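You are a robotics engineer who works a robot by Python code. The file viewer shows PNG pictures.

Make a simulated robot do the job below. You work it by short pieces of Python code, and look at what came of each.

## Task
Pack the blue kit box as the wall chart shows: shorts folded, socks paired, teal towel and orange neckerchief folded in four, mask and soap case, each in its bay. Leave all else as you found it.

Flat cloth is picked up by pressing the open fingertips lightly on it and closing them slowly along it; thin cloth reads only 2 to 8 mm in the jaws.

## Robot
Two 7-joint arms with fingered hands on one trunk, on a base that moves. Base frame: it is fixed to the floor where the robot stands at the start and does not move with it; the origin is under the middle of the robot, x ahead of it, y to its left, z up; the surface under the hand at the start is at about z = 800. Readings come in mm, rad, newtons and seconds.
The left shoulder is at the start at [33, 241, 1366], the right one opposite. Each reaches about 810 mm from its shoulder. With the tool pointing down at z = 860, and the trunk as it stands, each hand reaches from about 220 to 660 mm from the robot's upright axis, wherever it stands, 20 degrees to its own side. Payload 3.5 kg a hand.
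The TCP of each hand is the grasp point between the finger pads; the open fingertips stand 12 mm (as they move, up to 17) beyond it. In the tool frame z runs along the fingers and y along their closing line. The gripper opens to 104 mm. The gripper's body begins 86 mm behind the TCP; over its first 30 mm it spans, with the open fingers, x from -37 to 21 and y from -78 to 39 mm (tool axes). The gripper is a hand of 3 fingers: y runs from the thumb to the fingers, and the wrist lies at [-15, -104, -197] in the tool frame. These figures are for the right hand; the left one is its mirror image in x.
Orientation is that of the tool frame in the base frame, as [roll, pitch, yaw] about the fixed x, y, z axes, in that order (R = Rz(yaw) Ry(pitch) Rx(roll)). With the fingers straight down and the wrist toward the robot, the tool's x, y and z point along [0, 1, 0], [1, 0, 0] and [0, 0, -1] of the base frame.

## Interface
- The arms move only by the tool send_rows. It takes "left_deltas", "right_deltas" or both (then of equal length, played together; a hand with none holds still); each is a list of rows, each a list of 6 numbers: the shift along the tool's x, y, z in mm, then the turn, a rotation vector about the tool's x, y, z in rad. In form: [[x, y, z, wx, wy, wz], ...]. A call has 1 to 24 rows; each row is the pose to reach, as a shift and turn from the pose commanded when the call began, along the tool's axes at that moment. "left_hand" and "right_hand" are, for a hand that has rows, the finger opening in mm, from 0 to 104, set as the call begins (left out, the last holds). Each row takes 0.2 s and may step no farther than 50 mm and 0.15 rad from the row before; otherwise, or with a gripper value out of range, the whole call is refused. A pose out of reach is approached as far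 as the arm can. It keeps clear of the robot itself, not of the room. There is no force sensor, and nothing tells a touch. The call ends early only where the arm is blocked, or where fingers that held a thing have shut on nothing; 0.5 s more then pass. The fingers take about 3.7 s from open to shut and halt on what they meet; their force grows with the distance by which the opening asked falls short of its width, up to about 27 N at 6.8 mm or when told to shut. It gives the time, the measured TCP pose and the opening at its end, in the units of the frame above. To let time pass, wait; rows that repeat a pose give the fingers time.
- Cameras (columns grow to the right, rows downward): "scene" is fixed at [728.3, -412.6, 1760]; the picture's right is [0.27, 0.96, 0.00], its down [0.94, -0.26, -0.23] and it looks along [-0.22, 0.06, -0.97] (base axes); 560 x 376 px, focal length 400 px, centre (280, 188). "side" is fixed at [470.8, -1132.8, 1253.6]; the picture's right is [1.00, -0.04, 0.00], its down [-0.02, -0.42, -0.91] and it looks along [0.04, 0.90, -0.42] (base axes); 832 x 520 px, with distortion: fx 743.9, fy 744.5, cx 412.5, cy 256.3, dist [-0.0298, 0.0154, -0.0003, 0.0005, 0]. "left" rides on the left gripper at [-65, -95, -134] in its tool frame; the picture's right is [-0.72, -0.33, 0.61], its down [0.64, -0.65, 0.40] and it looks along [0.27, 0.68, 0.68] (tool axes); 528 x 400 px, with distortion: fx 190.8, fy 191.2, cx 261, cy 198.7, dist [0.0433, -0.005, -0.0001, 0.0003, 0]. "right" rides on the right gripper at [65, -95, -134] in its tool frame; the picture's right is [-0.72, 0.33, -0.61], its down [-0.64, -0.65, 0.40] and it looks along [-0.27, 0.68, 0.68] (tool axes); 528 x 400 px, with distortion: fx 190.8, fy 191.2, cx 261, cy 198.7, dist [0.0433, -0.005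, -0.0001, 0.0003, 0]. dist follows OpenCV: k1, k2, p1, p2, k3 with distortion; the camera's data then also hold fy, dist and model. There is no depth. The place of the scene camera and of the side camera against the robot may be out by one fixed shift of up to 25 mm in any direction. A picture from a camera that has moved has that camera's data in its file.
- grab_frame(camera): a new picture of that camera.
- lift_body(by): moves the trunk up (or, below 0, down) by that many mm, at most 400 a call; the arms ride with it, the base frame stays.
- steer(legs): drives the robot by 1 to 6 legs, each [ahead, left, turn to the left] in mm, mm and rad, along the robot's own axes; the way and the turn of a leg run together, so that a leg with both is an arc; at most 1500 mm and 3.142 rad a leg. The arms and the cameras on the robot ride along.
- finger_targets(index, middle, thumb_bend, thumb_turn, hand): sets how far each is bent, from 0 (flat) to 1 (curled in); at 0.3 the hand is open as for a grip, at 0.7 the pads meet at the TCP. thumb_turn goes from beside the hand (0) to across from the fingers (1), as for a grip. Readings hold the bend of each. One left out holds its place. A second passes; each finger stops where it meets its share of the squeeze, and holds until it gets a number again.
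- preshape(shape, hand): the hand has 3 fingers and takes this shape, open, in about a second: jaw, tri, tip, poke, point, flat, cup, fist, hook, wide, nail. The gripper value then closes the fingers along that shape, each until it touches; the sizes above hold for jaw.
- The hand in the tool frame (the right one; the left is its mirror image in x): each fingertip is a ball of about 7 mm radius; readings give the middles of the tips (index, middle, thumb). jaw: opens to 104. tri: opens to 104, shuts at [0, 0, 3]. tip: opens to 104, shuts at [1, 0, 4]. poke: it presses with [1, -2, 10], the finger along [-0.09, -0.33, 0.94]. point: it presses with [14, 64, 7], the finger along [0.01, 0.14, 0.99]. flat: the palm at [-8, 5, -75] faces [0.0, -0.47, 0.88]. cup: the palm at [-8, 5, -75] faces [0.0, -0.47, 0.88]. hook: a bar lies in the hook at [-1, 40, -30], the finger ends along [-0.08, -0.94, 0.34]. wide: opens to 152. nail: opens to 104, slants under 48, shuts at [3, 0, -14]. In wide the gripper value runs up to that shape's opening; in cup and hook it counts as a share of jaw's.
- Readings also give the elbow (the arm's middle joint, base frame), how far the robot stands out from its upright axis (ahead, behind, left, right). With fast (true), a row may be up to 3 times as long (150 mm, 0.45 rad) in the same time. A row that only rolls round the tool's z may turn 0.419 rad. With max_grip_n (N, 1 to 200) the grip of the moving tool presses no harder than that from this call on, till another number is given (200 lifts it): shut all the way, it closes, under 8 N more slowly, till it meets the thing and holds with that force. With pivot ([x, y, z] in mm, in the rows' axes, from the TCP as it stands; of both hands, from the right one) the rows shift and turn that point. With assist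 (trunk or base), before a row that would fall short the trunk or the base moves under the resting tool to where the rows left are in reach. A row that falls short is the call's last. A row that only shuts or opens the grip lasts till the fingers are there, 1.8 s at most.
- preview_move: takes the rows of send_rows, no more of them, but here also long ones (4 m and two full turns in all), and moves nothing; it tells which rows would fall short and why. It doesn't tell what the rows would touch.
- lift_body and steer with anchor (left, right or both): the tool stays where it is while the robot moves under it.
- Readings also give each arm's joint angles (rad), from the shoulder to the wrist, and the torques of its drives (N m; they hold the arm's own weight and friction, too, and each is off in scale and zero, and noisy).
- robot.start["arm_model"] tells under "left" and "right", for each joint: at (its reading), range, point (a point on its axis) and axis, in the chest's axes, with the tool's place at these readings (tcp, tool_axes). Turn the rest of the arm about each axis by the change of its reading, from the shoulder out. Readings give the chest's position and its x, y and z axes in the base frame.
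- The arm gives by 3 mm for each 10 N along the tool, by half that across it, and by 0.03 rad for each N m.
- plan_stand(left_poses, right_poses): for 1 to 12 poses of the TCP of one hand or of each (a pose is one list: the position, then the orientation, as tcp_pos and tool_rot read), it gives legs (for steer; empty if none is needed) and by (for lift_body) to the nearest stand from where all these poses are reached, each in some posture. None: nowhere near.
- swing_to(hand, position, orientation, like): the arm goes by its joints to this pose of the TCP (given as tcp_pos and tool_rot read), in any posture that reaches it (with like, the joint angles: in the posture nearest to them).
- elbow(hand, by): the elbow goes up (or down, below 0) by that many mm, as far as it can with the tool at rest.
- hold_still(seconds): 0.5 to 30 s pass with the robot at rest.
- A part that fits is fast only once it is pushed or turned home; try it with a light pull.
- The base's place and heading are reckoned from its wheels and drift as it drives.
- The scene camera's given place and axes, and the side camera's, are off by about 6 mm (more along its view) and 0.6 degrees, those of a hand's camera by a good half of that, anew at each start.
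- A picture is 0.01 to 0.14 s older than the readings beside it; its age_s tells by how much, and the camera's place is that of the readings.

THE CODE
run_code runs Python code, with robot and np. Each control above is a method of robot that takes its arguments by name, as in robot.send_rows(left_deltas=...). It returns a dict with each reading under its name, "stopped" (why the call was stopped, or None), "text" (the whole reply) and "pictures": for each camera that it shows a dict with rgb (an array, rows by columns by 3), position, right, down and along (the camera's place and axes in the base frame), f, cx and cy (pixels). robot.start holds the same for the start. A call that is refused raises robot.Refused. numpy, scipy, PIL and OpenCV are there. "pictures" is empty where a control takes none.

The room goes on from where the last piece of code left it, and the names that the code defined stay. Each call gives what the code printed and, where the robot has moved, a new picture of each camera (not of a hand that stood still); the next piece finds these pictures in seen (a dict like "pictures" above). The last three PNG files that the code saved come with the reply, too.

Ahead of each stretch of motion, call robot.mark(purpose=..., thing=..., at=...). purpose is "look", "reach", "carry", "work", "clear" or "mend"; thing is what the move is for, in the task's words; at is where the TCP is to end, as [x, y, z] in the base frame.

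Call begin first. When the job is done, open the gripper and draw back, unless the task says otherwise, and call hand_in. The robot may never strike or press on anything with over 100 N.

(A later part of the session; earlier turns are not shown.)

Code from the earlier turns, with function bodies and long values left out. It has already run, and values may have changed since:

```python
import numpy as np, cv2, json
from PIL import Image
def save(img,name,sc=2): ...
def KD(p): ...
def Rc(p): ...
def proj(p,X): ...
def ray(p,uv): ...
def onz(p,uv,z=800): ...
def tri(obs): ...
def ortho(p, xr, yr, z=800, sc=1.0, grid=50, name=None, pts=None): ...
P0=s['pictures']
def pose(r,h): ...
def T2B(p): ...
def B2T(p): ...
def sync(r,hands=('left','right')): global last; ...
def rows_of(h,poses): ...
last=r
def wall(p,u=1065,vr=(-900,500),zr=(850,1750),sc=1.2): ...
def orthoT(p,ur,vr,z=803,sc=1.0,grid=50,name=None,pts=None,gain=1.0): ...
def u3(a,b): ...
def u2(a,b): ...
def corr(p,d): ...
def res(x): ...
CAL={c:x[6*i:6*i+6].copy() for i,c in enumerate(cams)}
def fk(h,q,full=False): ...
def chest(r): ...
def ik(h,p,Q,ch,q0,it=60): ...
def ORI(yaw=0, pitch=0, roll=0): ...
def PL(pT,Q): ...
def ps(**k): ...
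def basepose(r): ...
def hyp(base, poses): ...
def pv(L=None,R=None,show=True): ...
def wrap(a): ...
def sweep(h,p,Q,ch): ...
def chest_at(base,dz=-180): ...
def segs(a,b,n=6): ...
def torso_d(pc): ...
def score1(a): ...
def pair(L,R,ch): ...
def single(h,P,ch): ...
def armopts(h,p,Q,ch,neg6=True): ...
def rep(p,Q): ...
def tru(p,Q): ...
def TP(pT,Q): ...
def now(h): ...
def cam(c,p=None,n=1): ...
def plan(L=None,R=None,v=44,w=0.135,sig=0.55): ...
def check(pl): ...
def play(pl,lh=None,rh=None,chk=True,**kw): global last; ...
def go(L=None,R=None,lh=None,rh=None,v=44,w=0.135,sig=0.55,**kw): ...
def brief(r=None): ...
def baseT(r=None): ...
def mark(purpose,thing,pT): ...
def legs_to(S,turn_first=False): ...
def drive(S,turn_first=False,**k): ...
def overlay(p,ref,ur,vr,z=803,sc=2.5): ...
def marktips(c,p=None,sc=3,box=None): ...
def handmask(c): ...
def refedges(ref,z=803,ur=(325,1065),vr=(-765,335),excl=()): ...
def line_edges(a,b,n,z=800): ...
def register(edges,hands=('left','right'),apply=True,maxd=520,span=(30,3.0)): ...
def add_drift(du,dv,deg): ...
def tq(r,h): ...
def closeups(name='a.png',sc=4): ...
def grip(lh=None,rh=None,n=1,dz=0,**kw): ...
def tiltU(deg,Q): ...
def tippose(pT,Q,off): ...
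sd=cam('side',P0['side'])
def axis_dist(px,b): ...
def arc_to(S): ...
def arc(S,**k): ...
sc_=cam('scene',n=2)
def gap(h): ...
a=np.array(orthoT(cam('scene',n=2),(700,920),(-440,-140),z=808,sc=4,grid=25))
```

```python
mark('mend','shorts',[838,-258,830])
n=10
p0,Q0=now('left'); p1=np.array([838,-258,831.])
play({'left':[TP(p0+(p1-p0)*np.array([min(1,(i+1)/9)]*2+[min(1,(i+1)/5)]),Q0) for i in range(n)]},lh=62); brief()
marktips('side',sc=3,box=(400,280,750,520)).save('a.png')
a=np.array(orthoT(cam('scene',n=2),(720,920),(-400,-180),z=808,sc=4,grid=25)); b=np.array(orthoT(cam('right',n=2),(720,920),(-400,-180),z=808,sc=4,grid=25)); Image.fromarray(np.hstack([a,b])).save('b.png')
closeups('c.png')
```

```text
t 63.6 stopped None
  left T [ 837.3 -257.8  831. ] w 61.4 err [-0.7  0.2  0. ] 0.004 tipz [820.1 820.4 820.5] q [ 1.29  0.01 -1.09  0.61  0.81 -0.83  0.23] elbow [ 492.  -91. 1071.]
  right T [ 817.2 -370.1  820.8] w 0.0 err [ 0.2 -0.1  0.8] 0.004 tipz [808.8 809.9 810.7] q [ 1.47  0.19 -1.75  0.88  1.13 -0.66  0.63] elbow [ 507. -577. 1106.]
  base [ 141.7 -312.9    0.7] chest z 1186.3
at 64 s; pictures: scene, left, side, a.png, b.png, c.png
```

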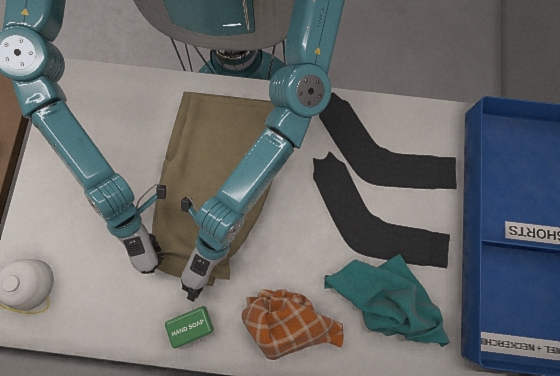

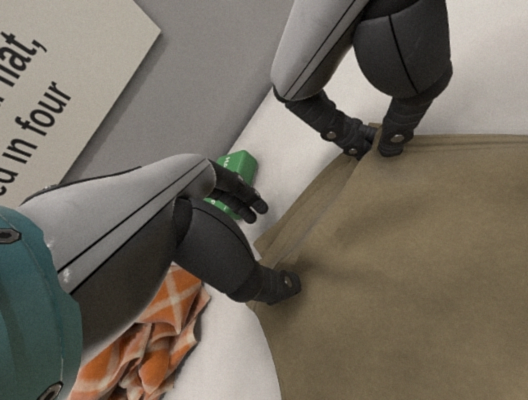

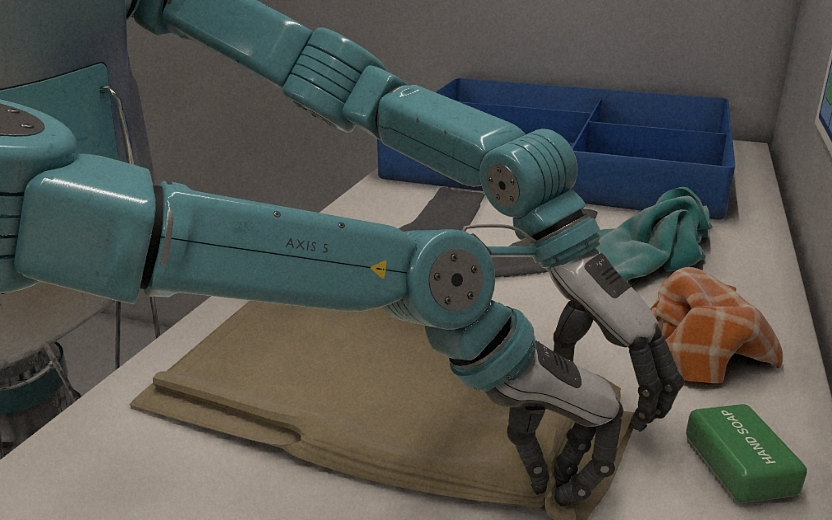

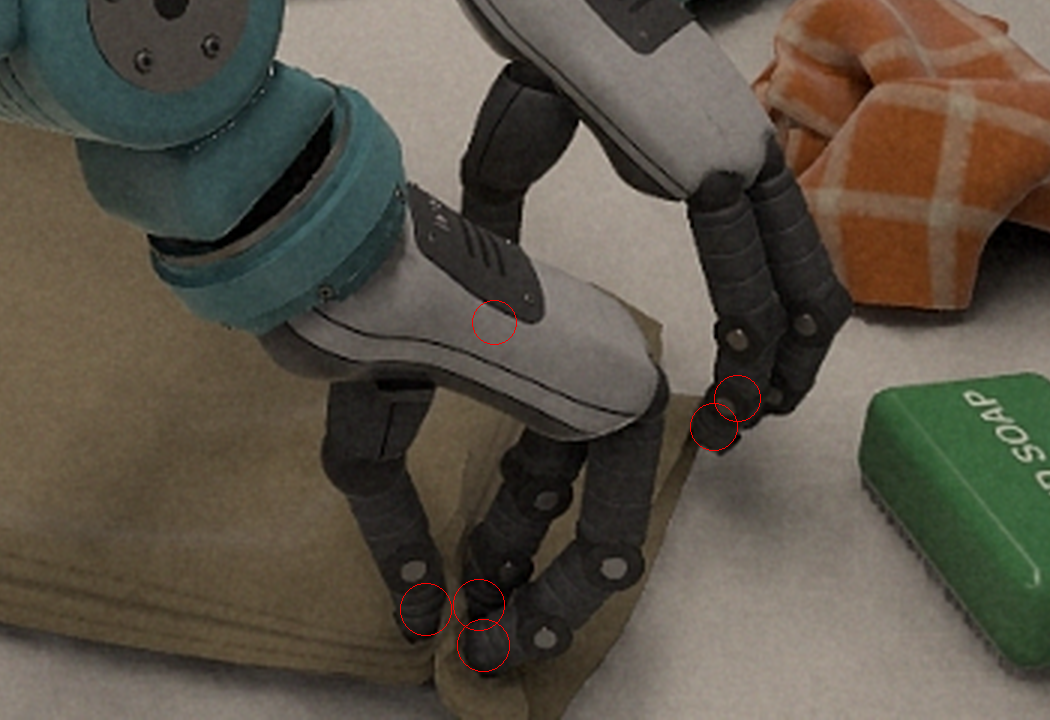

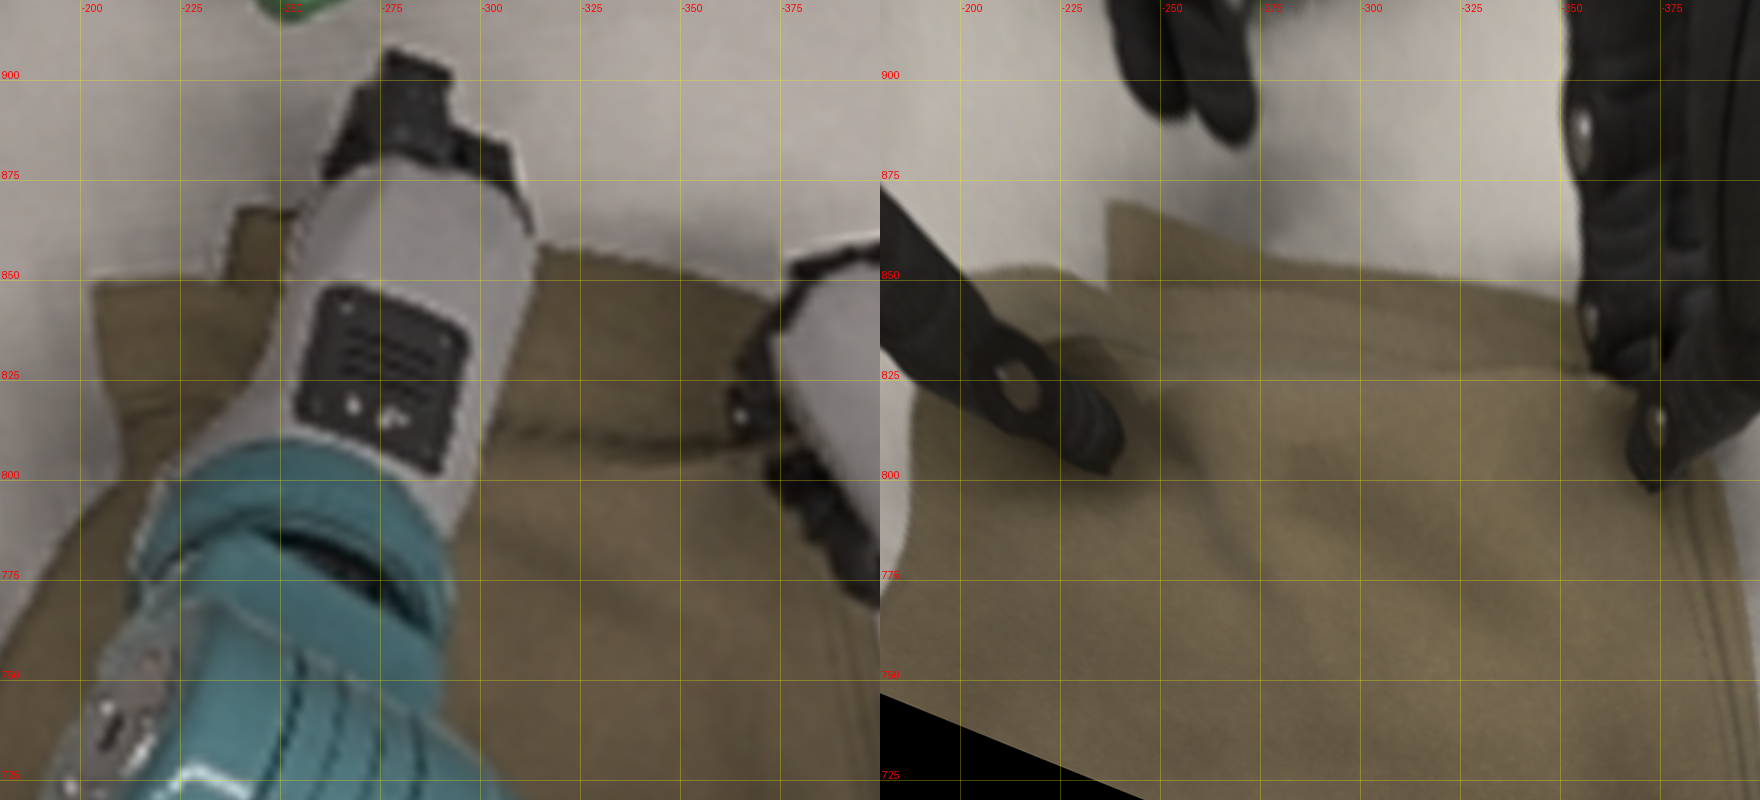

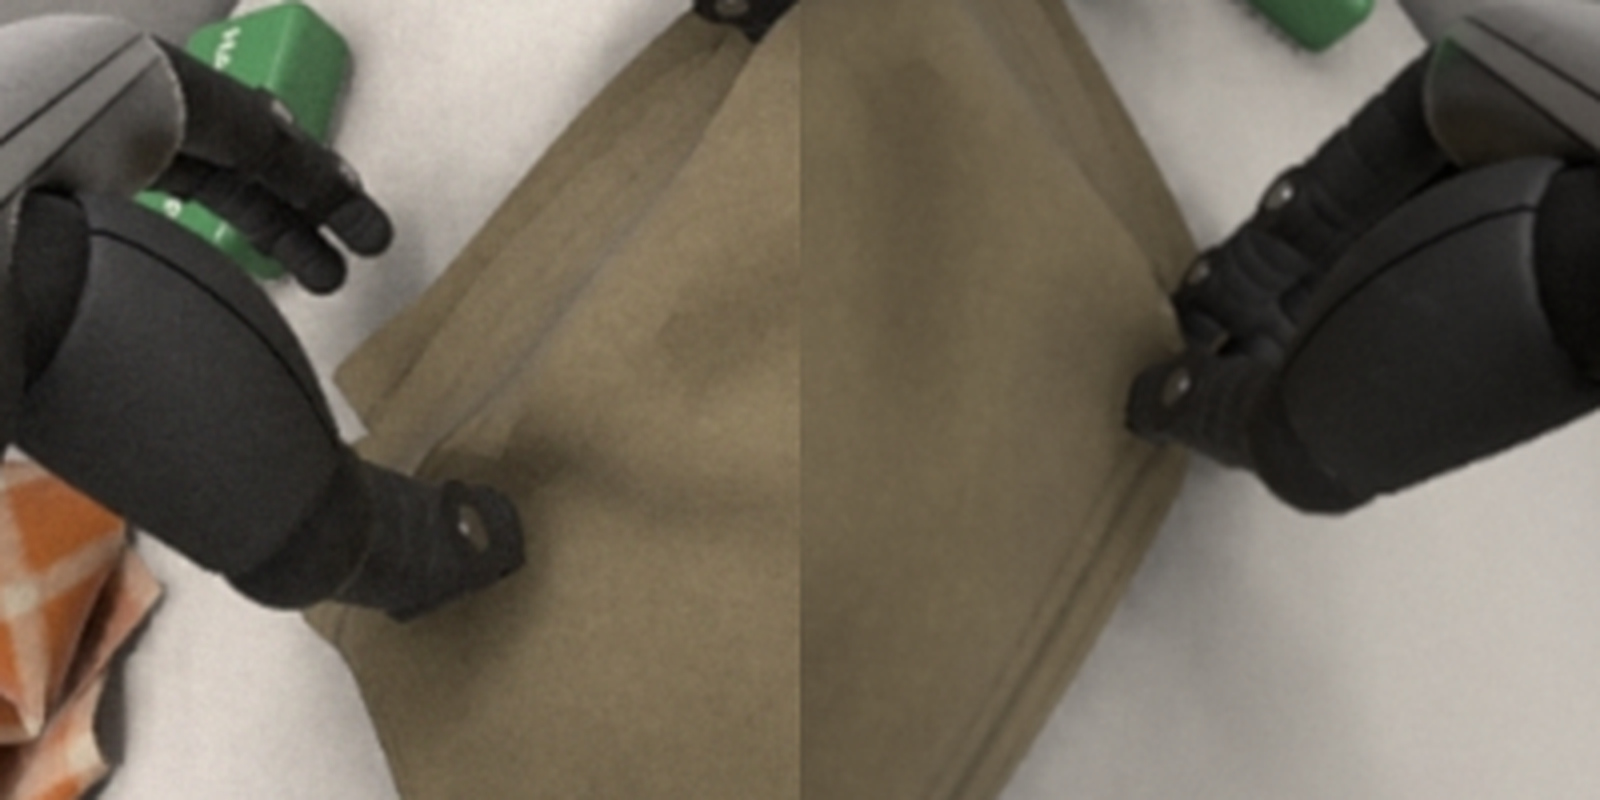

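```python
def scoop(h,yaw,pitch,p_start,w0,keep='thumb',z_end=None,frac=1.0):
    # close with one side at rest: the TCP follows at half the closing speed
    d=np.array([np.cos(np.radians(yaw)),np.sin(np.radians(yaw)),0])*(-1 if keep=='thumb' else 1)
    n=int(np.ceil(w0/5.6)); P=[]
    for i in range(n+1):
        f=min(1,(i+1)/n); p=np.array(p_start,float)+d*f*(w0/2-1)*frac
        if z_end is not None: p[2]=p_start[2]+(z_end-p_start[2])*f
        P.append(TP(p,ORI(yaw,pitch)))
    return P
mark('mend','shorts',[807,-248,810])
go(L=[TP([836,-259,809.5],ORI(-20,-3))],v=10,sig=0.4); brief()
play({'left':scoop('left',-20,-3,[836,-259,809.5],61,z_end=810.5)},lh=0); brief(); print(gap('left'),last['left_fingertips'])
marktips('side',sc=3,box=(400,280,750,520)).save('a.png')
closeups('c.png')
```

```text
PREVIEW: left hand would fall short: row 3 (row 3: the arm is stretched; short by 5.0 mm and 0.017 rad; the last pose is in reach with the trunk moved by -100.0 mm; with assist the robot looks for a place from which the rows are in reach)
Traceback (most recent call last):
  File "code41", line 12, in <module>
    go(L=[TP([836,-259,809.5],ORI(-20,-3))],v=10,sig=0.4); brief()
    ~~^^^^^^^^^^^^^^^^^^^^^^^^^^^^^^^^^^^^^^^^^^^^^^^^^^^
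  File "code15", line 56, in go
    def go(L=None,R=None,lh=None,rh=None,v=44,w=0.135,sig=0.55,**kw): return play(plan(L,R,v,w,sig),lh,rh,**kw)
                                                                             ~~~~^^^^^^^^^^^^^^^^^^^^^^^^^^^^^^
  File "code15", line 43, in play
    if chk and not check(pl): raise RuntimeError('not in reach; nothing moved')
                              ^^^^^^^^^^^^^^^^^^^^^^^^^^^^^^^^^^^^^^^^^^^^^^^^^
RuntimeError: not in reach; nothing moved
at 64 s; pictures: scene, side
```

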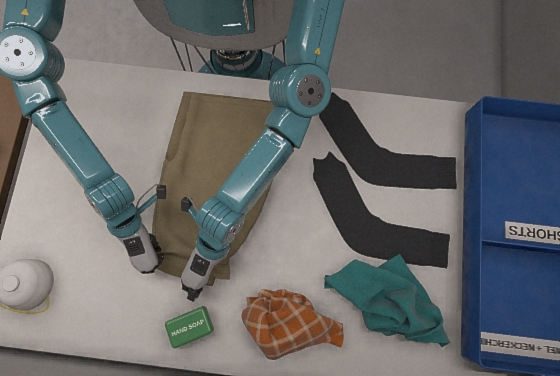

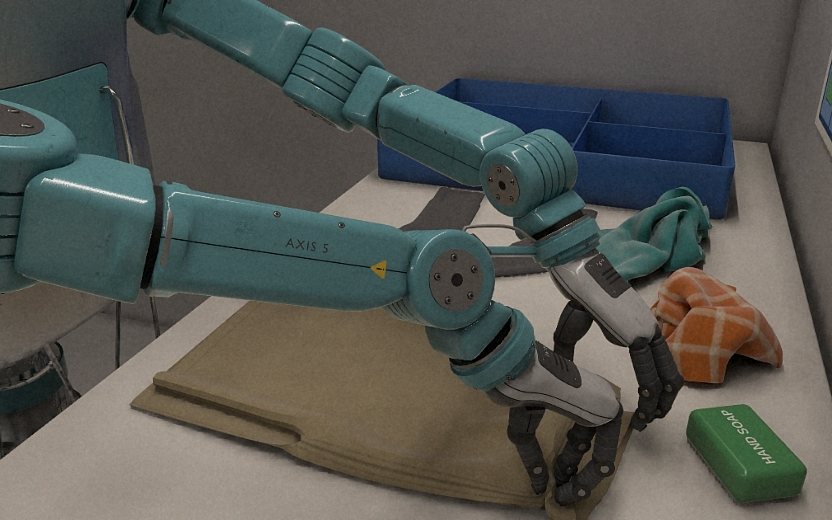

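```python
mark('mend','shorts',[799,-248,811])
go(L=[TP([827,-258,822],ORI(-20,-1)),TP([827,-258,810],ORI(-20,-2.2))],v=10,sig=0.4); brief()
play({'left':scoop('left',-20,-2.2,[827,-258,810],61,z_end=811,frac=0.8)},lh=0); brief(); print(gap('left'),last['left_fingertips'])
marktips('side',sc=3,box=(400,280,750,520)).save('a.png')
closeups('c.png')
```

```text
t 64.9 stopped None
  left T [ 828.3 -258.4  813.7] w 61.1 err [ 1.3 -0.4  3.7] 0.01 tipz [801.8 801.5 805.4] q [ 1.3  -0.03 -1.16  0.52  0.89 -0.8   0.2 ] elbow [ 491. -102. 1074.]
  right T [ 816.8 -370.1  820.9] w 0.0 err [-0.2 -0.1  0.9] 0.003 tipz [808.9 810.  810.8] q [ 1.47  0.18 -1.75  0.88  1.13 -0.65  0.62] elbow [ 506. -576. 1106.]
  base [ 141.7 -312.9    0.7] chest z 1187.2
t 67.8 stopped None
  left T [ 806.  -252.4  814.7] w 0.0 err [ 1.1 -2.4  3.7] 0.006 tipz [803.2 803.2 804.2] q [ 1.24  0.12 -1.19  0.84  0.81 -0.9   0.37] elbow [ 485.  -58. 1056.]
  right T [ 816.6 -368.9  821.1] w 0.0 err [-0.4  1.1  1.1] 0.005 tipz [809.2 810.1 811. ] q [ 1.47  0.18 -1.75  0.88  1.14 -0.65  0.62] elbow [ 506. -576. 1106.]
  base [ 141.7 -312.9    0.7] chest z 1187.0
[ 6.3  9.8 18.2 20.5] [[-9.3, 1.4, 4.5], [11.7, 3.7, 4.4], [-0.3, -16.8, 4.1]]
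at 68 s; pictures: scene, left, side, a.png, c.png
```

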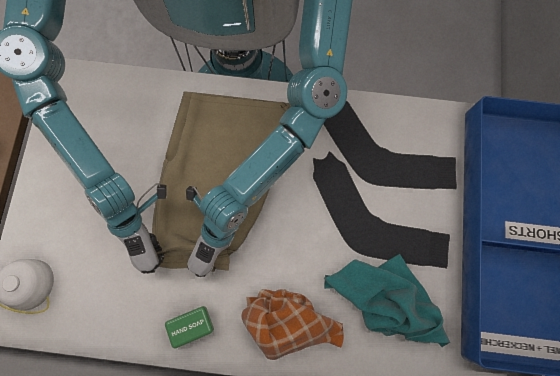

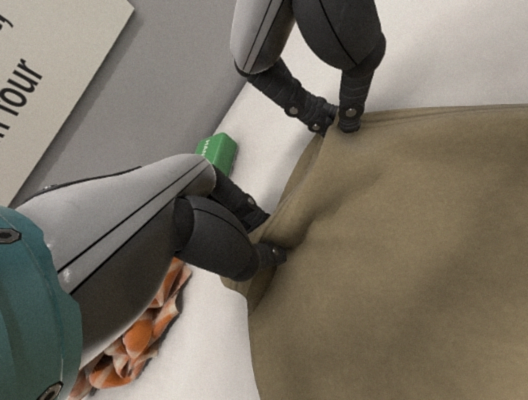

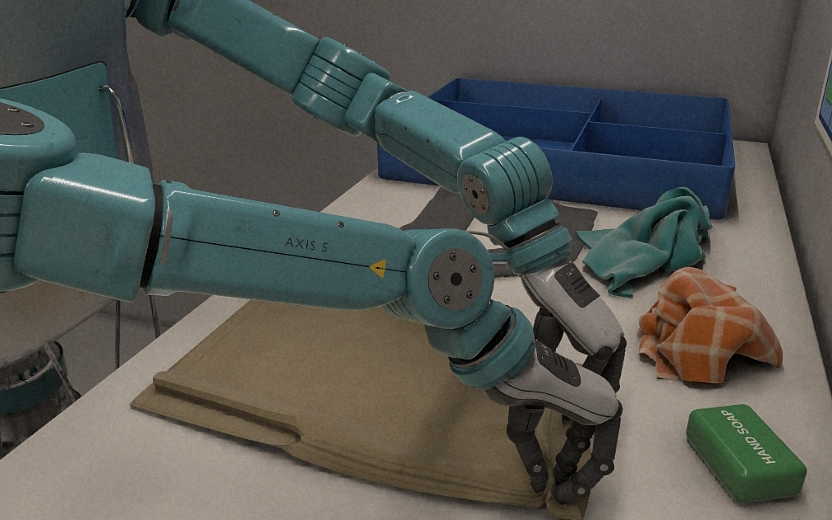

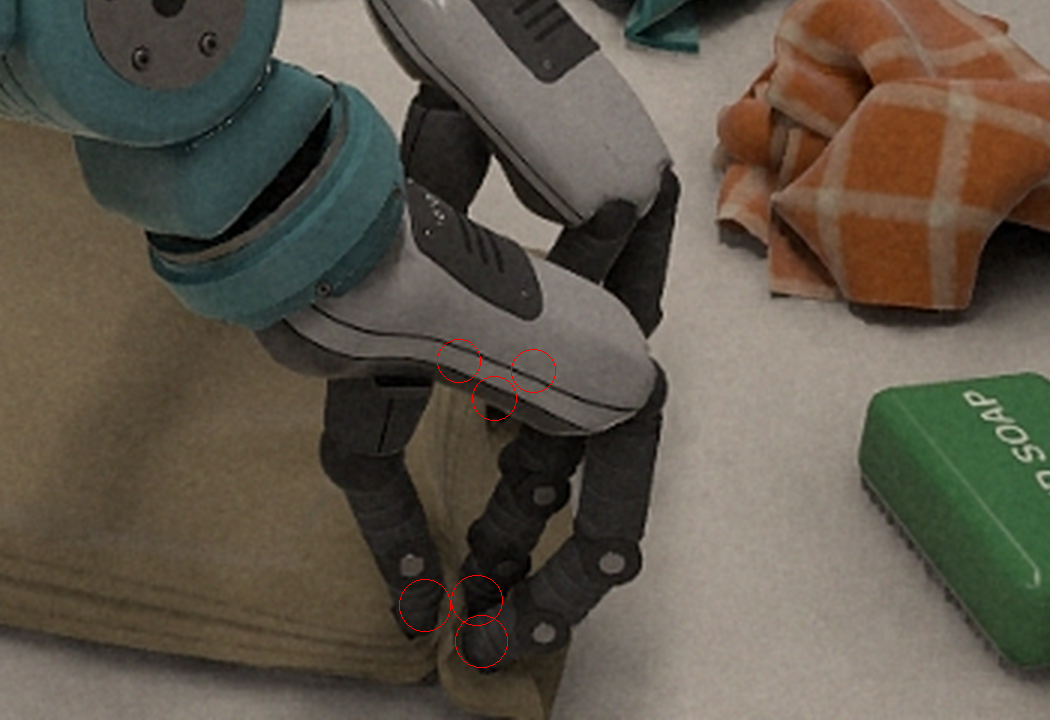

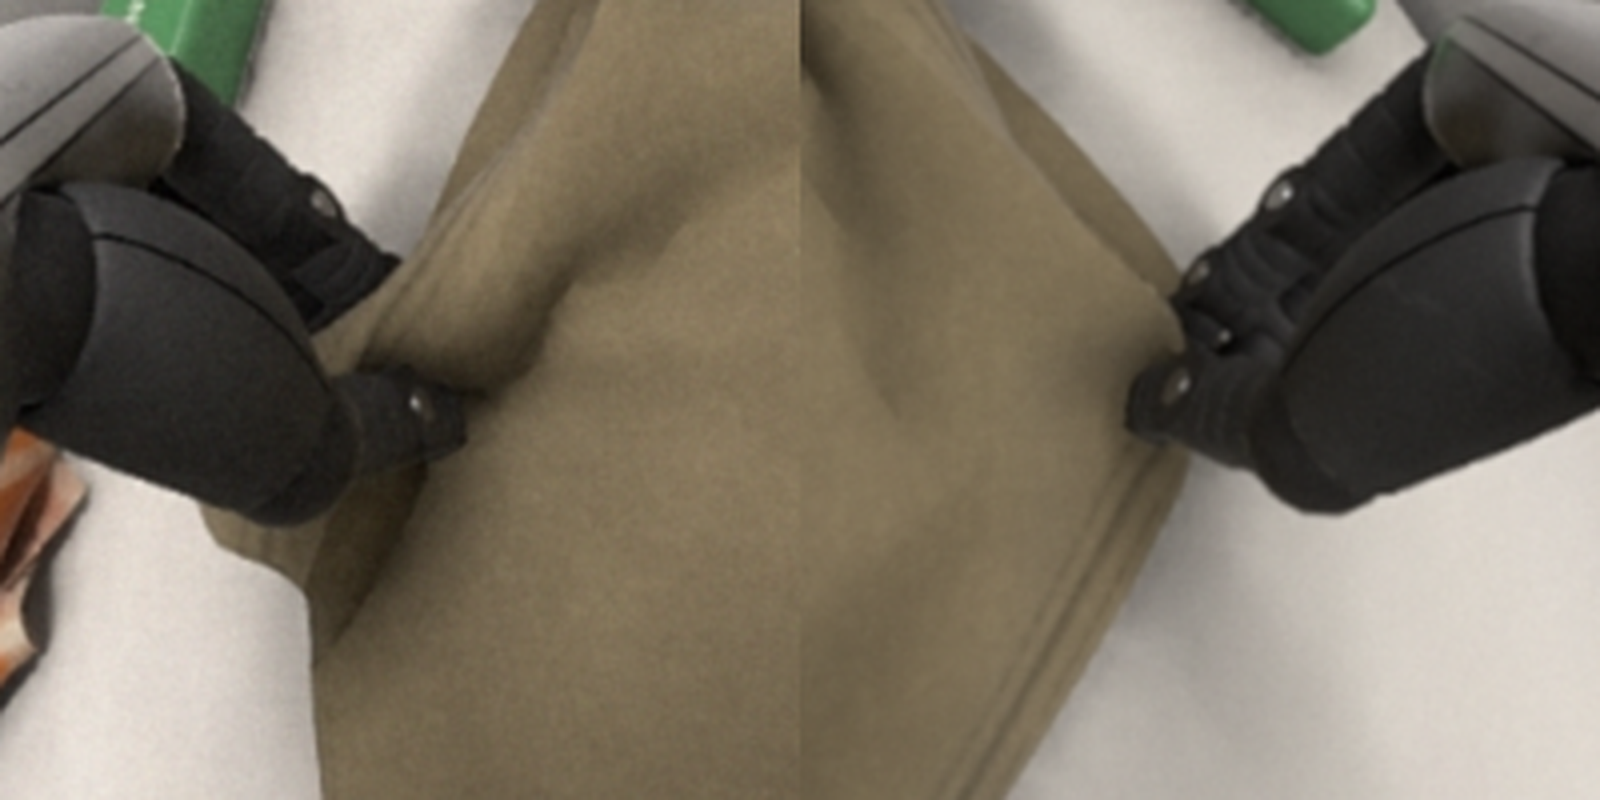

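```python
mark('carry','shorts',[750,-254,970])
go([TP([805,-254,835],ORI(-20,-1)),TP([750,-254,965],ORI(-20,12))],[TP([815,-368,840],ORI(20,1)),TP([750,-368,972],ORI(20,12))],v=[14,32],sig=0.45); brief(); print(gap('left'),gap('right'))
```

```text
t 70.4 stopped None
  left T [ 749.9 -253.7  964.8] w 0.0 err [-0.1  0.3 -0.2] 0.004 tipz [954.  954.6 952.4] q [ 1.27  0.44 -1.12  1.68  0.61 -1.2   0.77] elbow [ 471.   36. 1073.]
  right T [ 750.  -368.6  972.1] w 0.0 err [-0.  -0.6  0.1] 0.003 tipz [960.4 961.2 958.9] q [ 1.72  0.53 -1.7   1.7   0.79 -0.94  1.14] elbow [ 491. -677. 1181.]
  base [ 141.7 -312.9    0.7] chest z 1187.0
[ 4.4  4.2 17.2 15.7] [ 2.2  4.8 15.6 13.8]
at 71 s; pictures: scene, right, left, side
```

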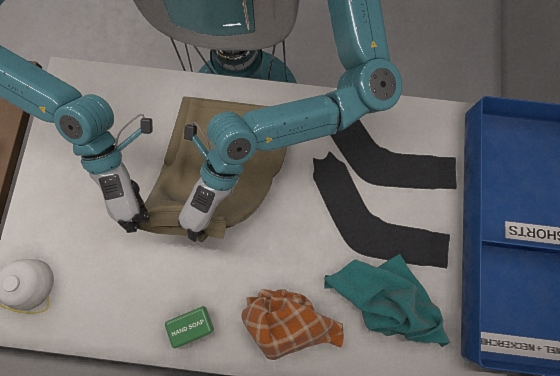

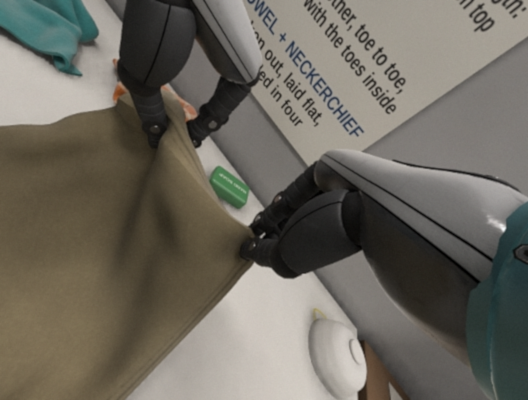

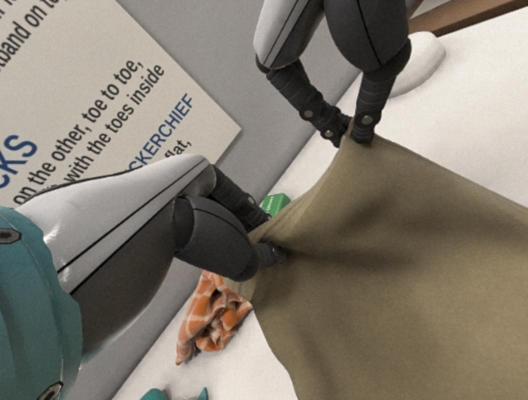

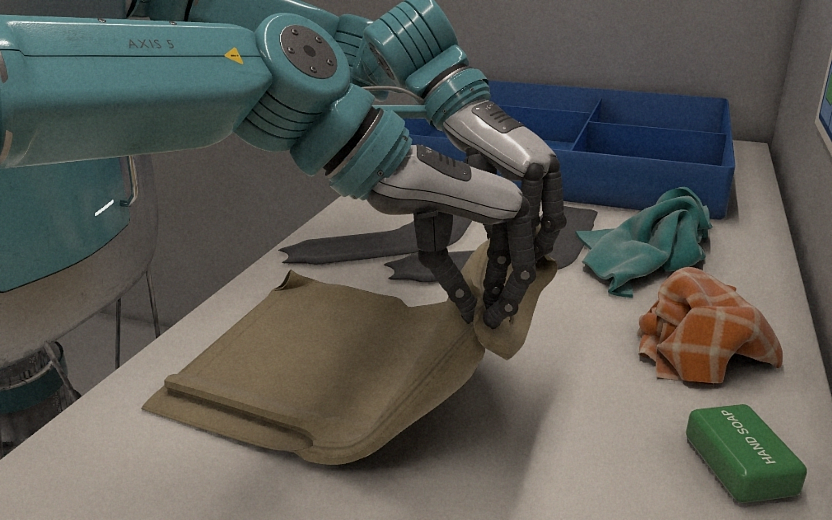

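```python
l0=cam('left',P0['left']); 
l0=corr(P0['left'],CAL['left']); print('wall foot',B2T(onz(l0,[u3(808,950),u3(818,1190)],0)).round(), 'table corner',B2T(onz(sd,u2(1535,287),800)).round(), B2T(onz(sc_,[u3(1503,20),u3(1505,270)],0)).round())
mark('carry','shorts',[640,-254,1335])
go([TP([665,-254,1150],ORI(-20,15))],[TP([665,-368,1158],ORI(20,15))],v=36); 
r=robot.lift_body(by=180); sync(r); brief(); print(gap('left'),gap('right'),r['stands out'])
marktips('side',sc=2).save('a.png')
```

```text
wall foot [[287. 853.   0.]
 [-63. 857.   0.]] table corner [[1050.  820.  800.]] [[-625.  864.    0.]
 [-166.  865.   -0.]]
t 75.4 stopped None
  left T [ 666.1 -254.7 1328.9] w 0.0 err [0. 0. 0.] 0.0 tipz [1318.1 1318.4 1314.6] q [ 1.33  0.32 -0.77  1.84  0.72 -1.69  0.68] elbow [ 458.    7. 1306.]
  right T [ 665.5 -368.4 1336.5] w 0.0 err [0. 0. 0.] 0.0 tipz [1325.  1325.6 1322.6] q [ 1.54  0.48 -1.03  1.85  0.92 -1.52  0.85] elbow [ 456. -668. 1363.]
  base [ 141.7 -312.9    0.7] chest z 1365.9
[ 3.8  5.3 16.3 15.3] [ 2.2  4.8 15.6 13.8] [560.0, 240.0, 380.0, 430.0]
at 76 s; pictures: scene, right, left, side, a.png
```

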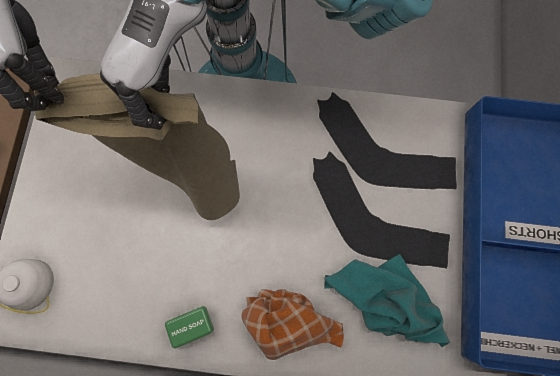

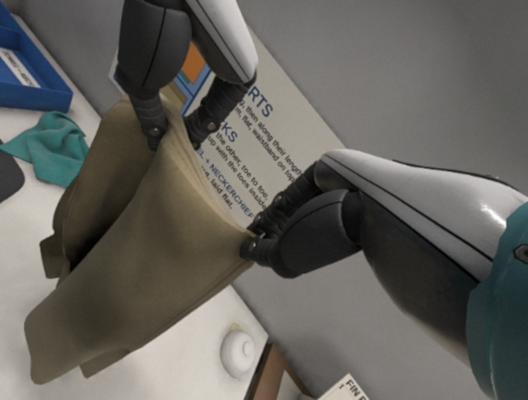

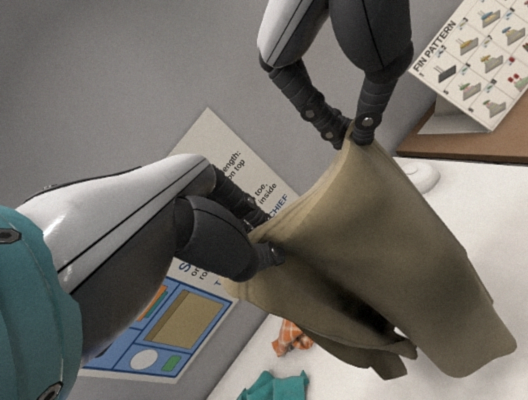

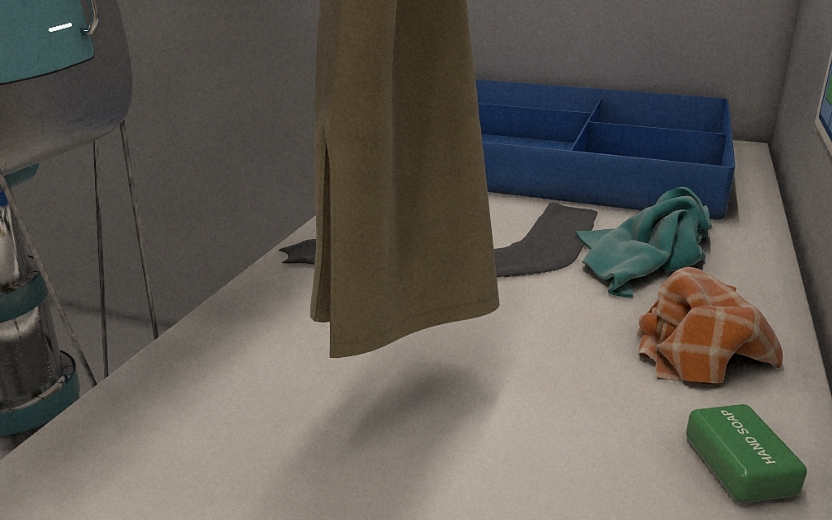

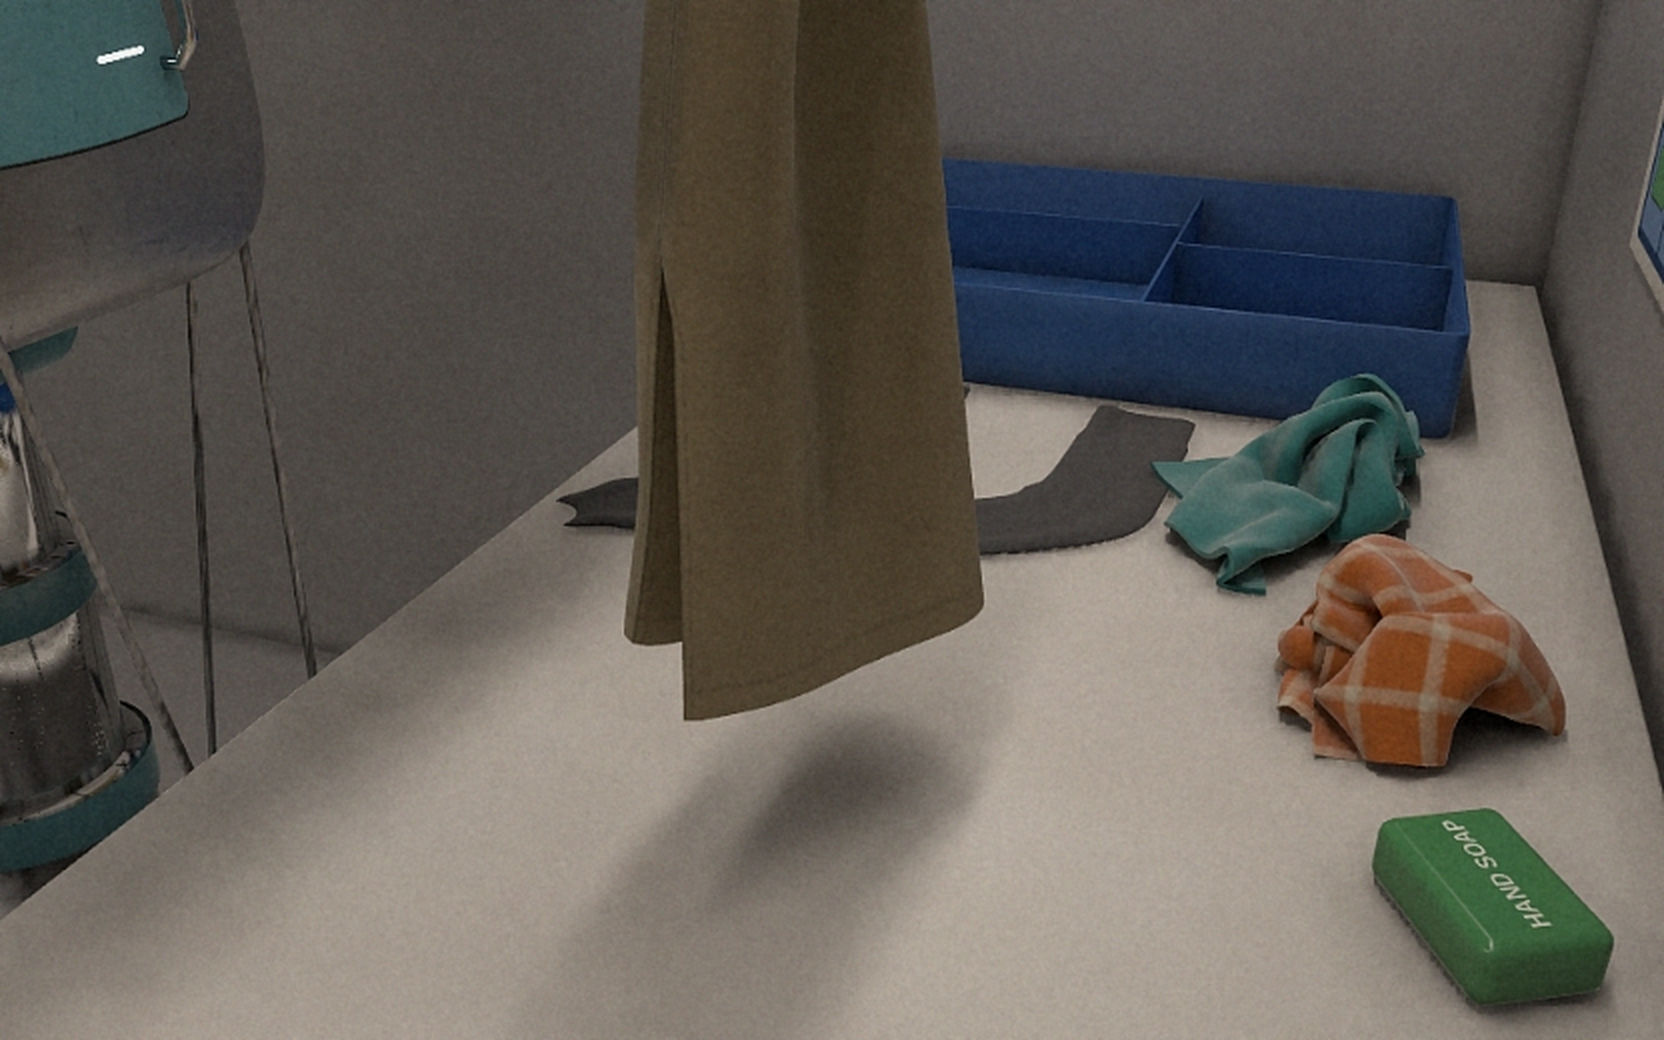

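```python
def rollU(deg,Q): return tiltU(deg,Q)
mark('carry','shorts',[665,-366,1362])
go([TP([666,-254,1330],tiltU(10,ORI(-14,15)))],[TP([666,-366,1364],tiltU(10,ORI(14,15)))],v=16,w=0.06); brief()
save(np.hstack([cam('left')['rgb'],cam('right')['rgb']]),'a.png',1.6)
```

```text
t 78.5 stopped None
  left T [ 665.2 -253.6 1330.9] w 0.0 err [-0.8  0.4  0.9] 0.004 tipz [1321.4 1318.4 1317.1] q [ 1.25  0.33 -0.7   1.91  0.67 -1.67  0.84] elbow [ 452.   12. 1286.]
  right T [ 665.4 -365.6 1364.7] w 0.0 err [-0.6  0.4  0.7] 0.006 tipz [1352.1 1355.6 1351.1] q [ 1.69  0.35 -1.1   1.74  0.89 -1.71  0.86] elbow [ 466. -629. 1404.]
  base [ 141.7 -312.9    0.7] chest z 1366.0
at 80 s; pictures: scene, right, left, side, a.png
```

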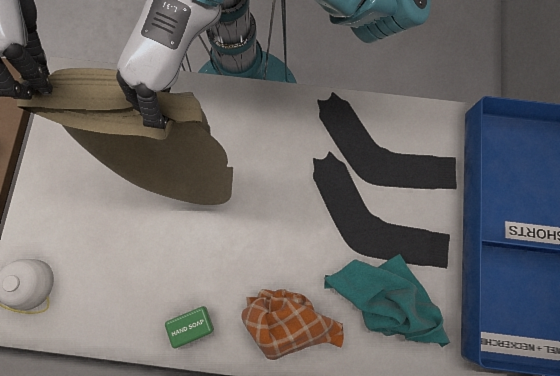

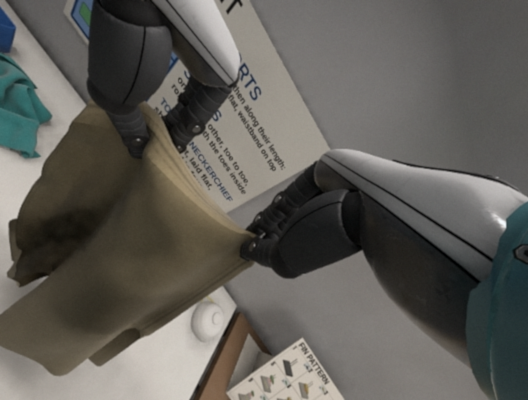

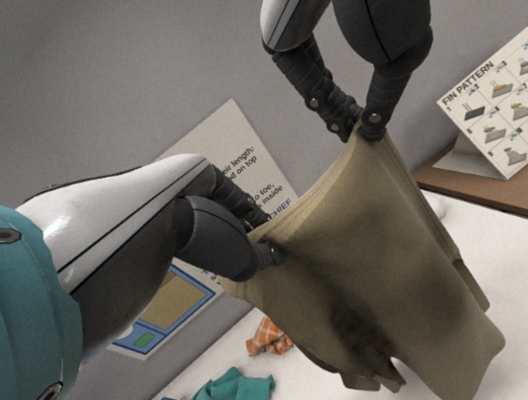

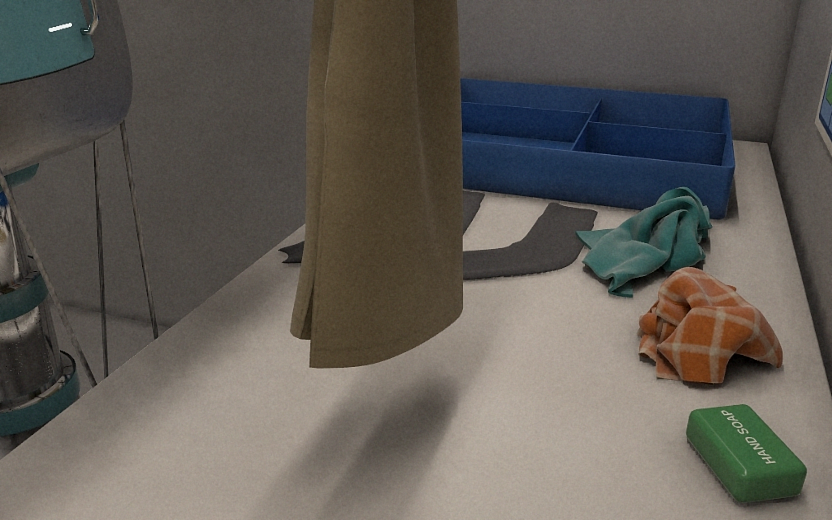

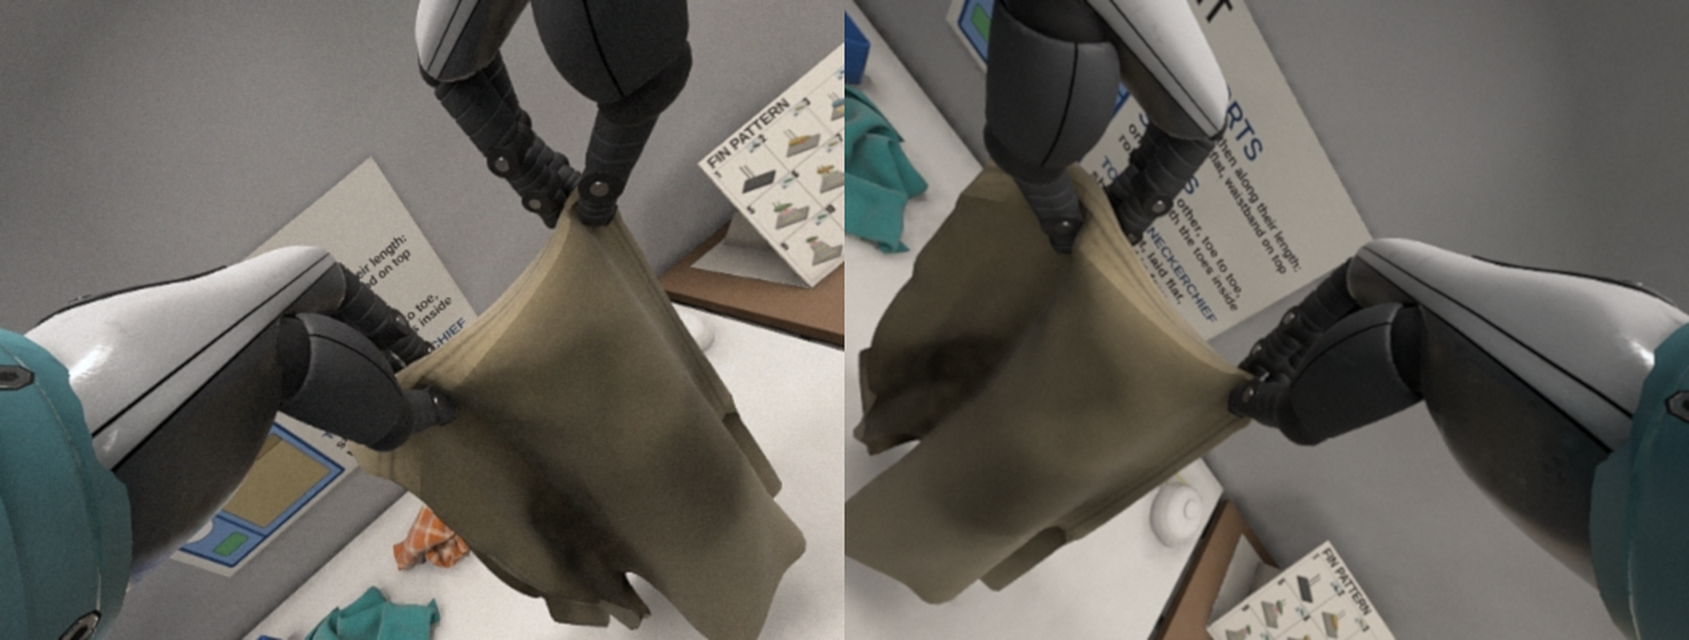

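```python
def pairpose(u,v,z,tilt,yaw=14,pitch=15,sep=116,du=0):
    # v,z: left grip; the right grip lies sep away, raised by tilt (deg) beyond level
    a=np.radians(tilt)
    return TP([u,v,z],tiltU(tilt*.6,ORI(-yaw,pitch))),TP([u+du,v-sep*np.cos(a),z+sep*np.sin(a)],tiltU(tilt*.6,ORI(yaw,pitch)))
W=[pairpose(770,-170,1290,16,pitch=20),pairpose(775,-170,1222,16,pitch=20),pairpose(700,-260,1180,14,pitch=18),pairpose(610,-320,1130,10,pitch=12)]
mark('work','shorts',[610,-320,1130])
go([w[0] for w in W],[w[1] for w in W],v=[34,22,26,26]); brief()
save(np.hstack([cam('left')['rgb'],cam('right')['rgb']]),'a.png',1.6)
orthoT(cam('scene',n=2),(400,950),(-620,-60),z=808,sc=2,name='b.png')
```

```text
t 85.1 stopped None
  left T [ 609.3 -320.4 1130.6] w 0.0 err [-0.7 -0.4  0.6] 0.002 tipz [1121.1 1118.8 1117.8] q [ 0.79  0.23 -0.96  2.01  0.2  -1.54  0.91] elbow [ 389.  -23. 1161.]
  right T [ 609.4 -433.3 1150.9] w 0.0 err [-0.6  0.9  0.8] 0.002 tipz [1138.6 1141.1 1137.8] q [ 1.24  0.74 -1.31  2.21  0.56 -1.46  1.11] elbow [ 405. -733. 1287.]
  base [ 141.7 -312.9    0.7] chest z 1367.4
at 86 s; pictures: scene, right, left, side, a.png, b.png
```

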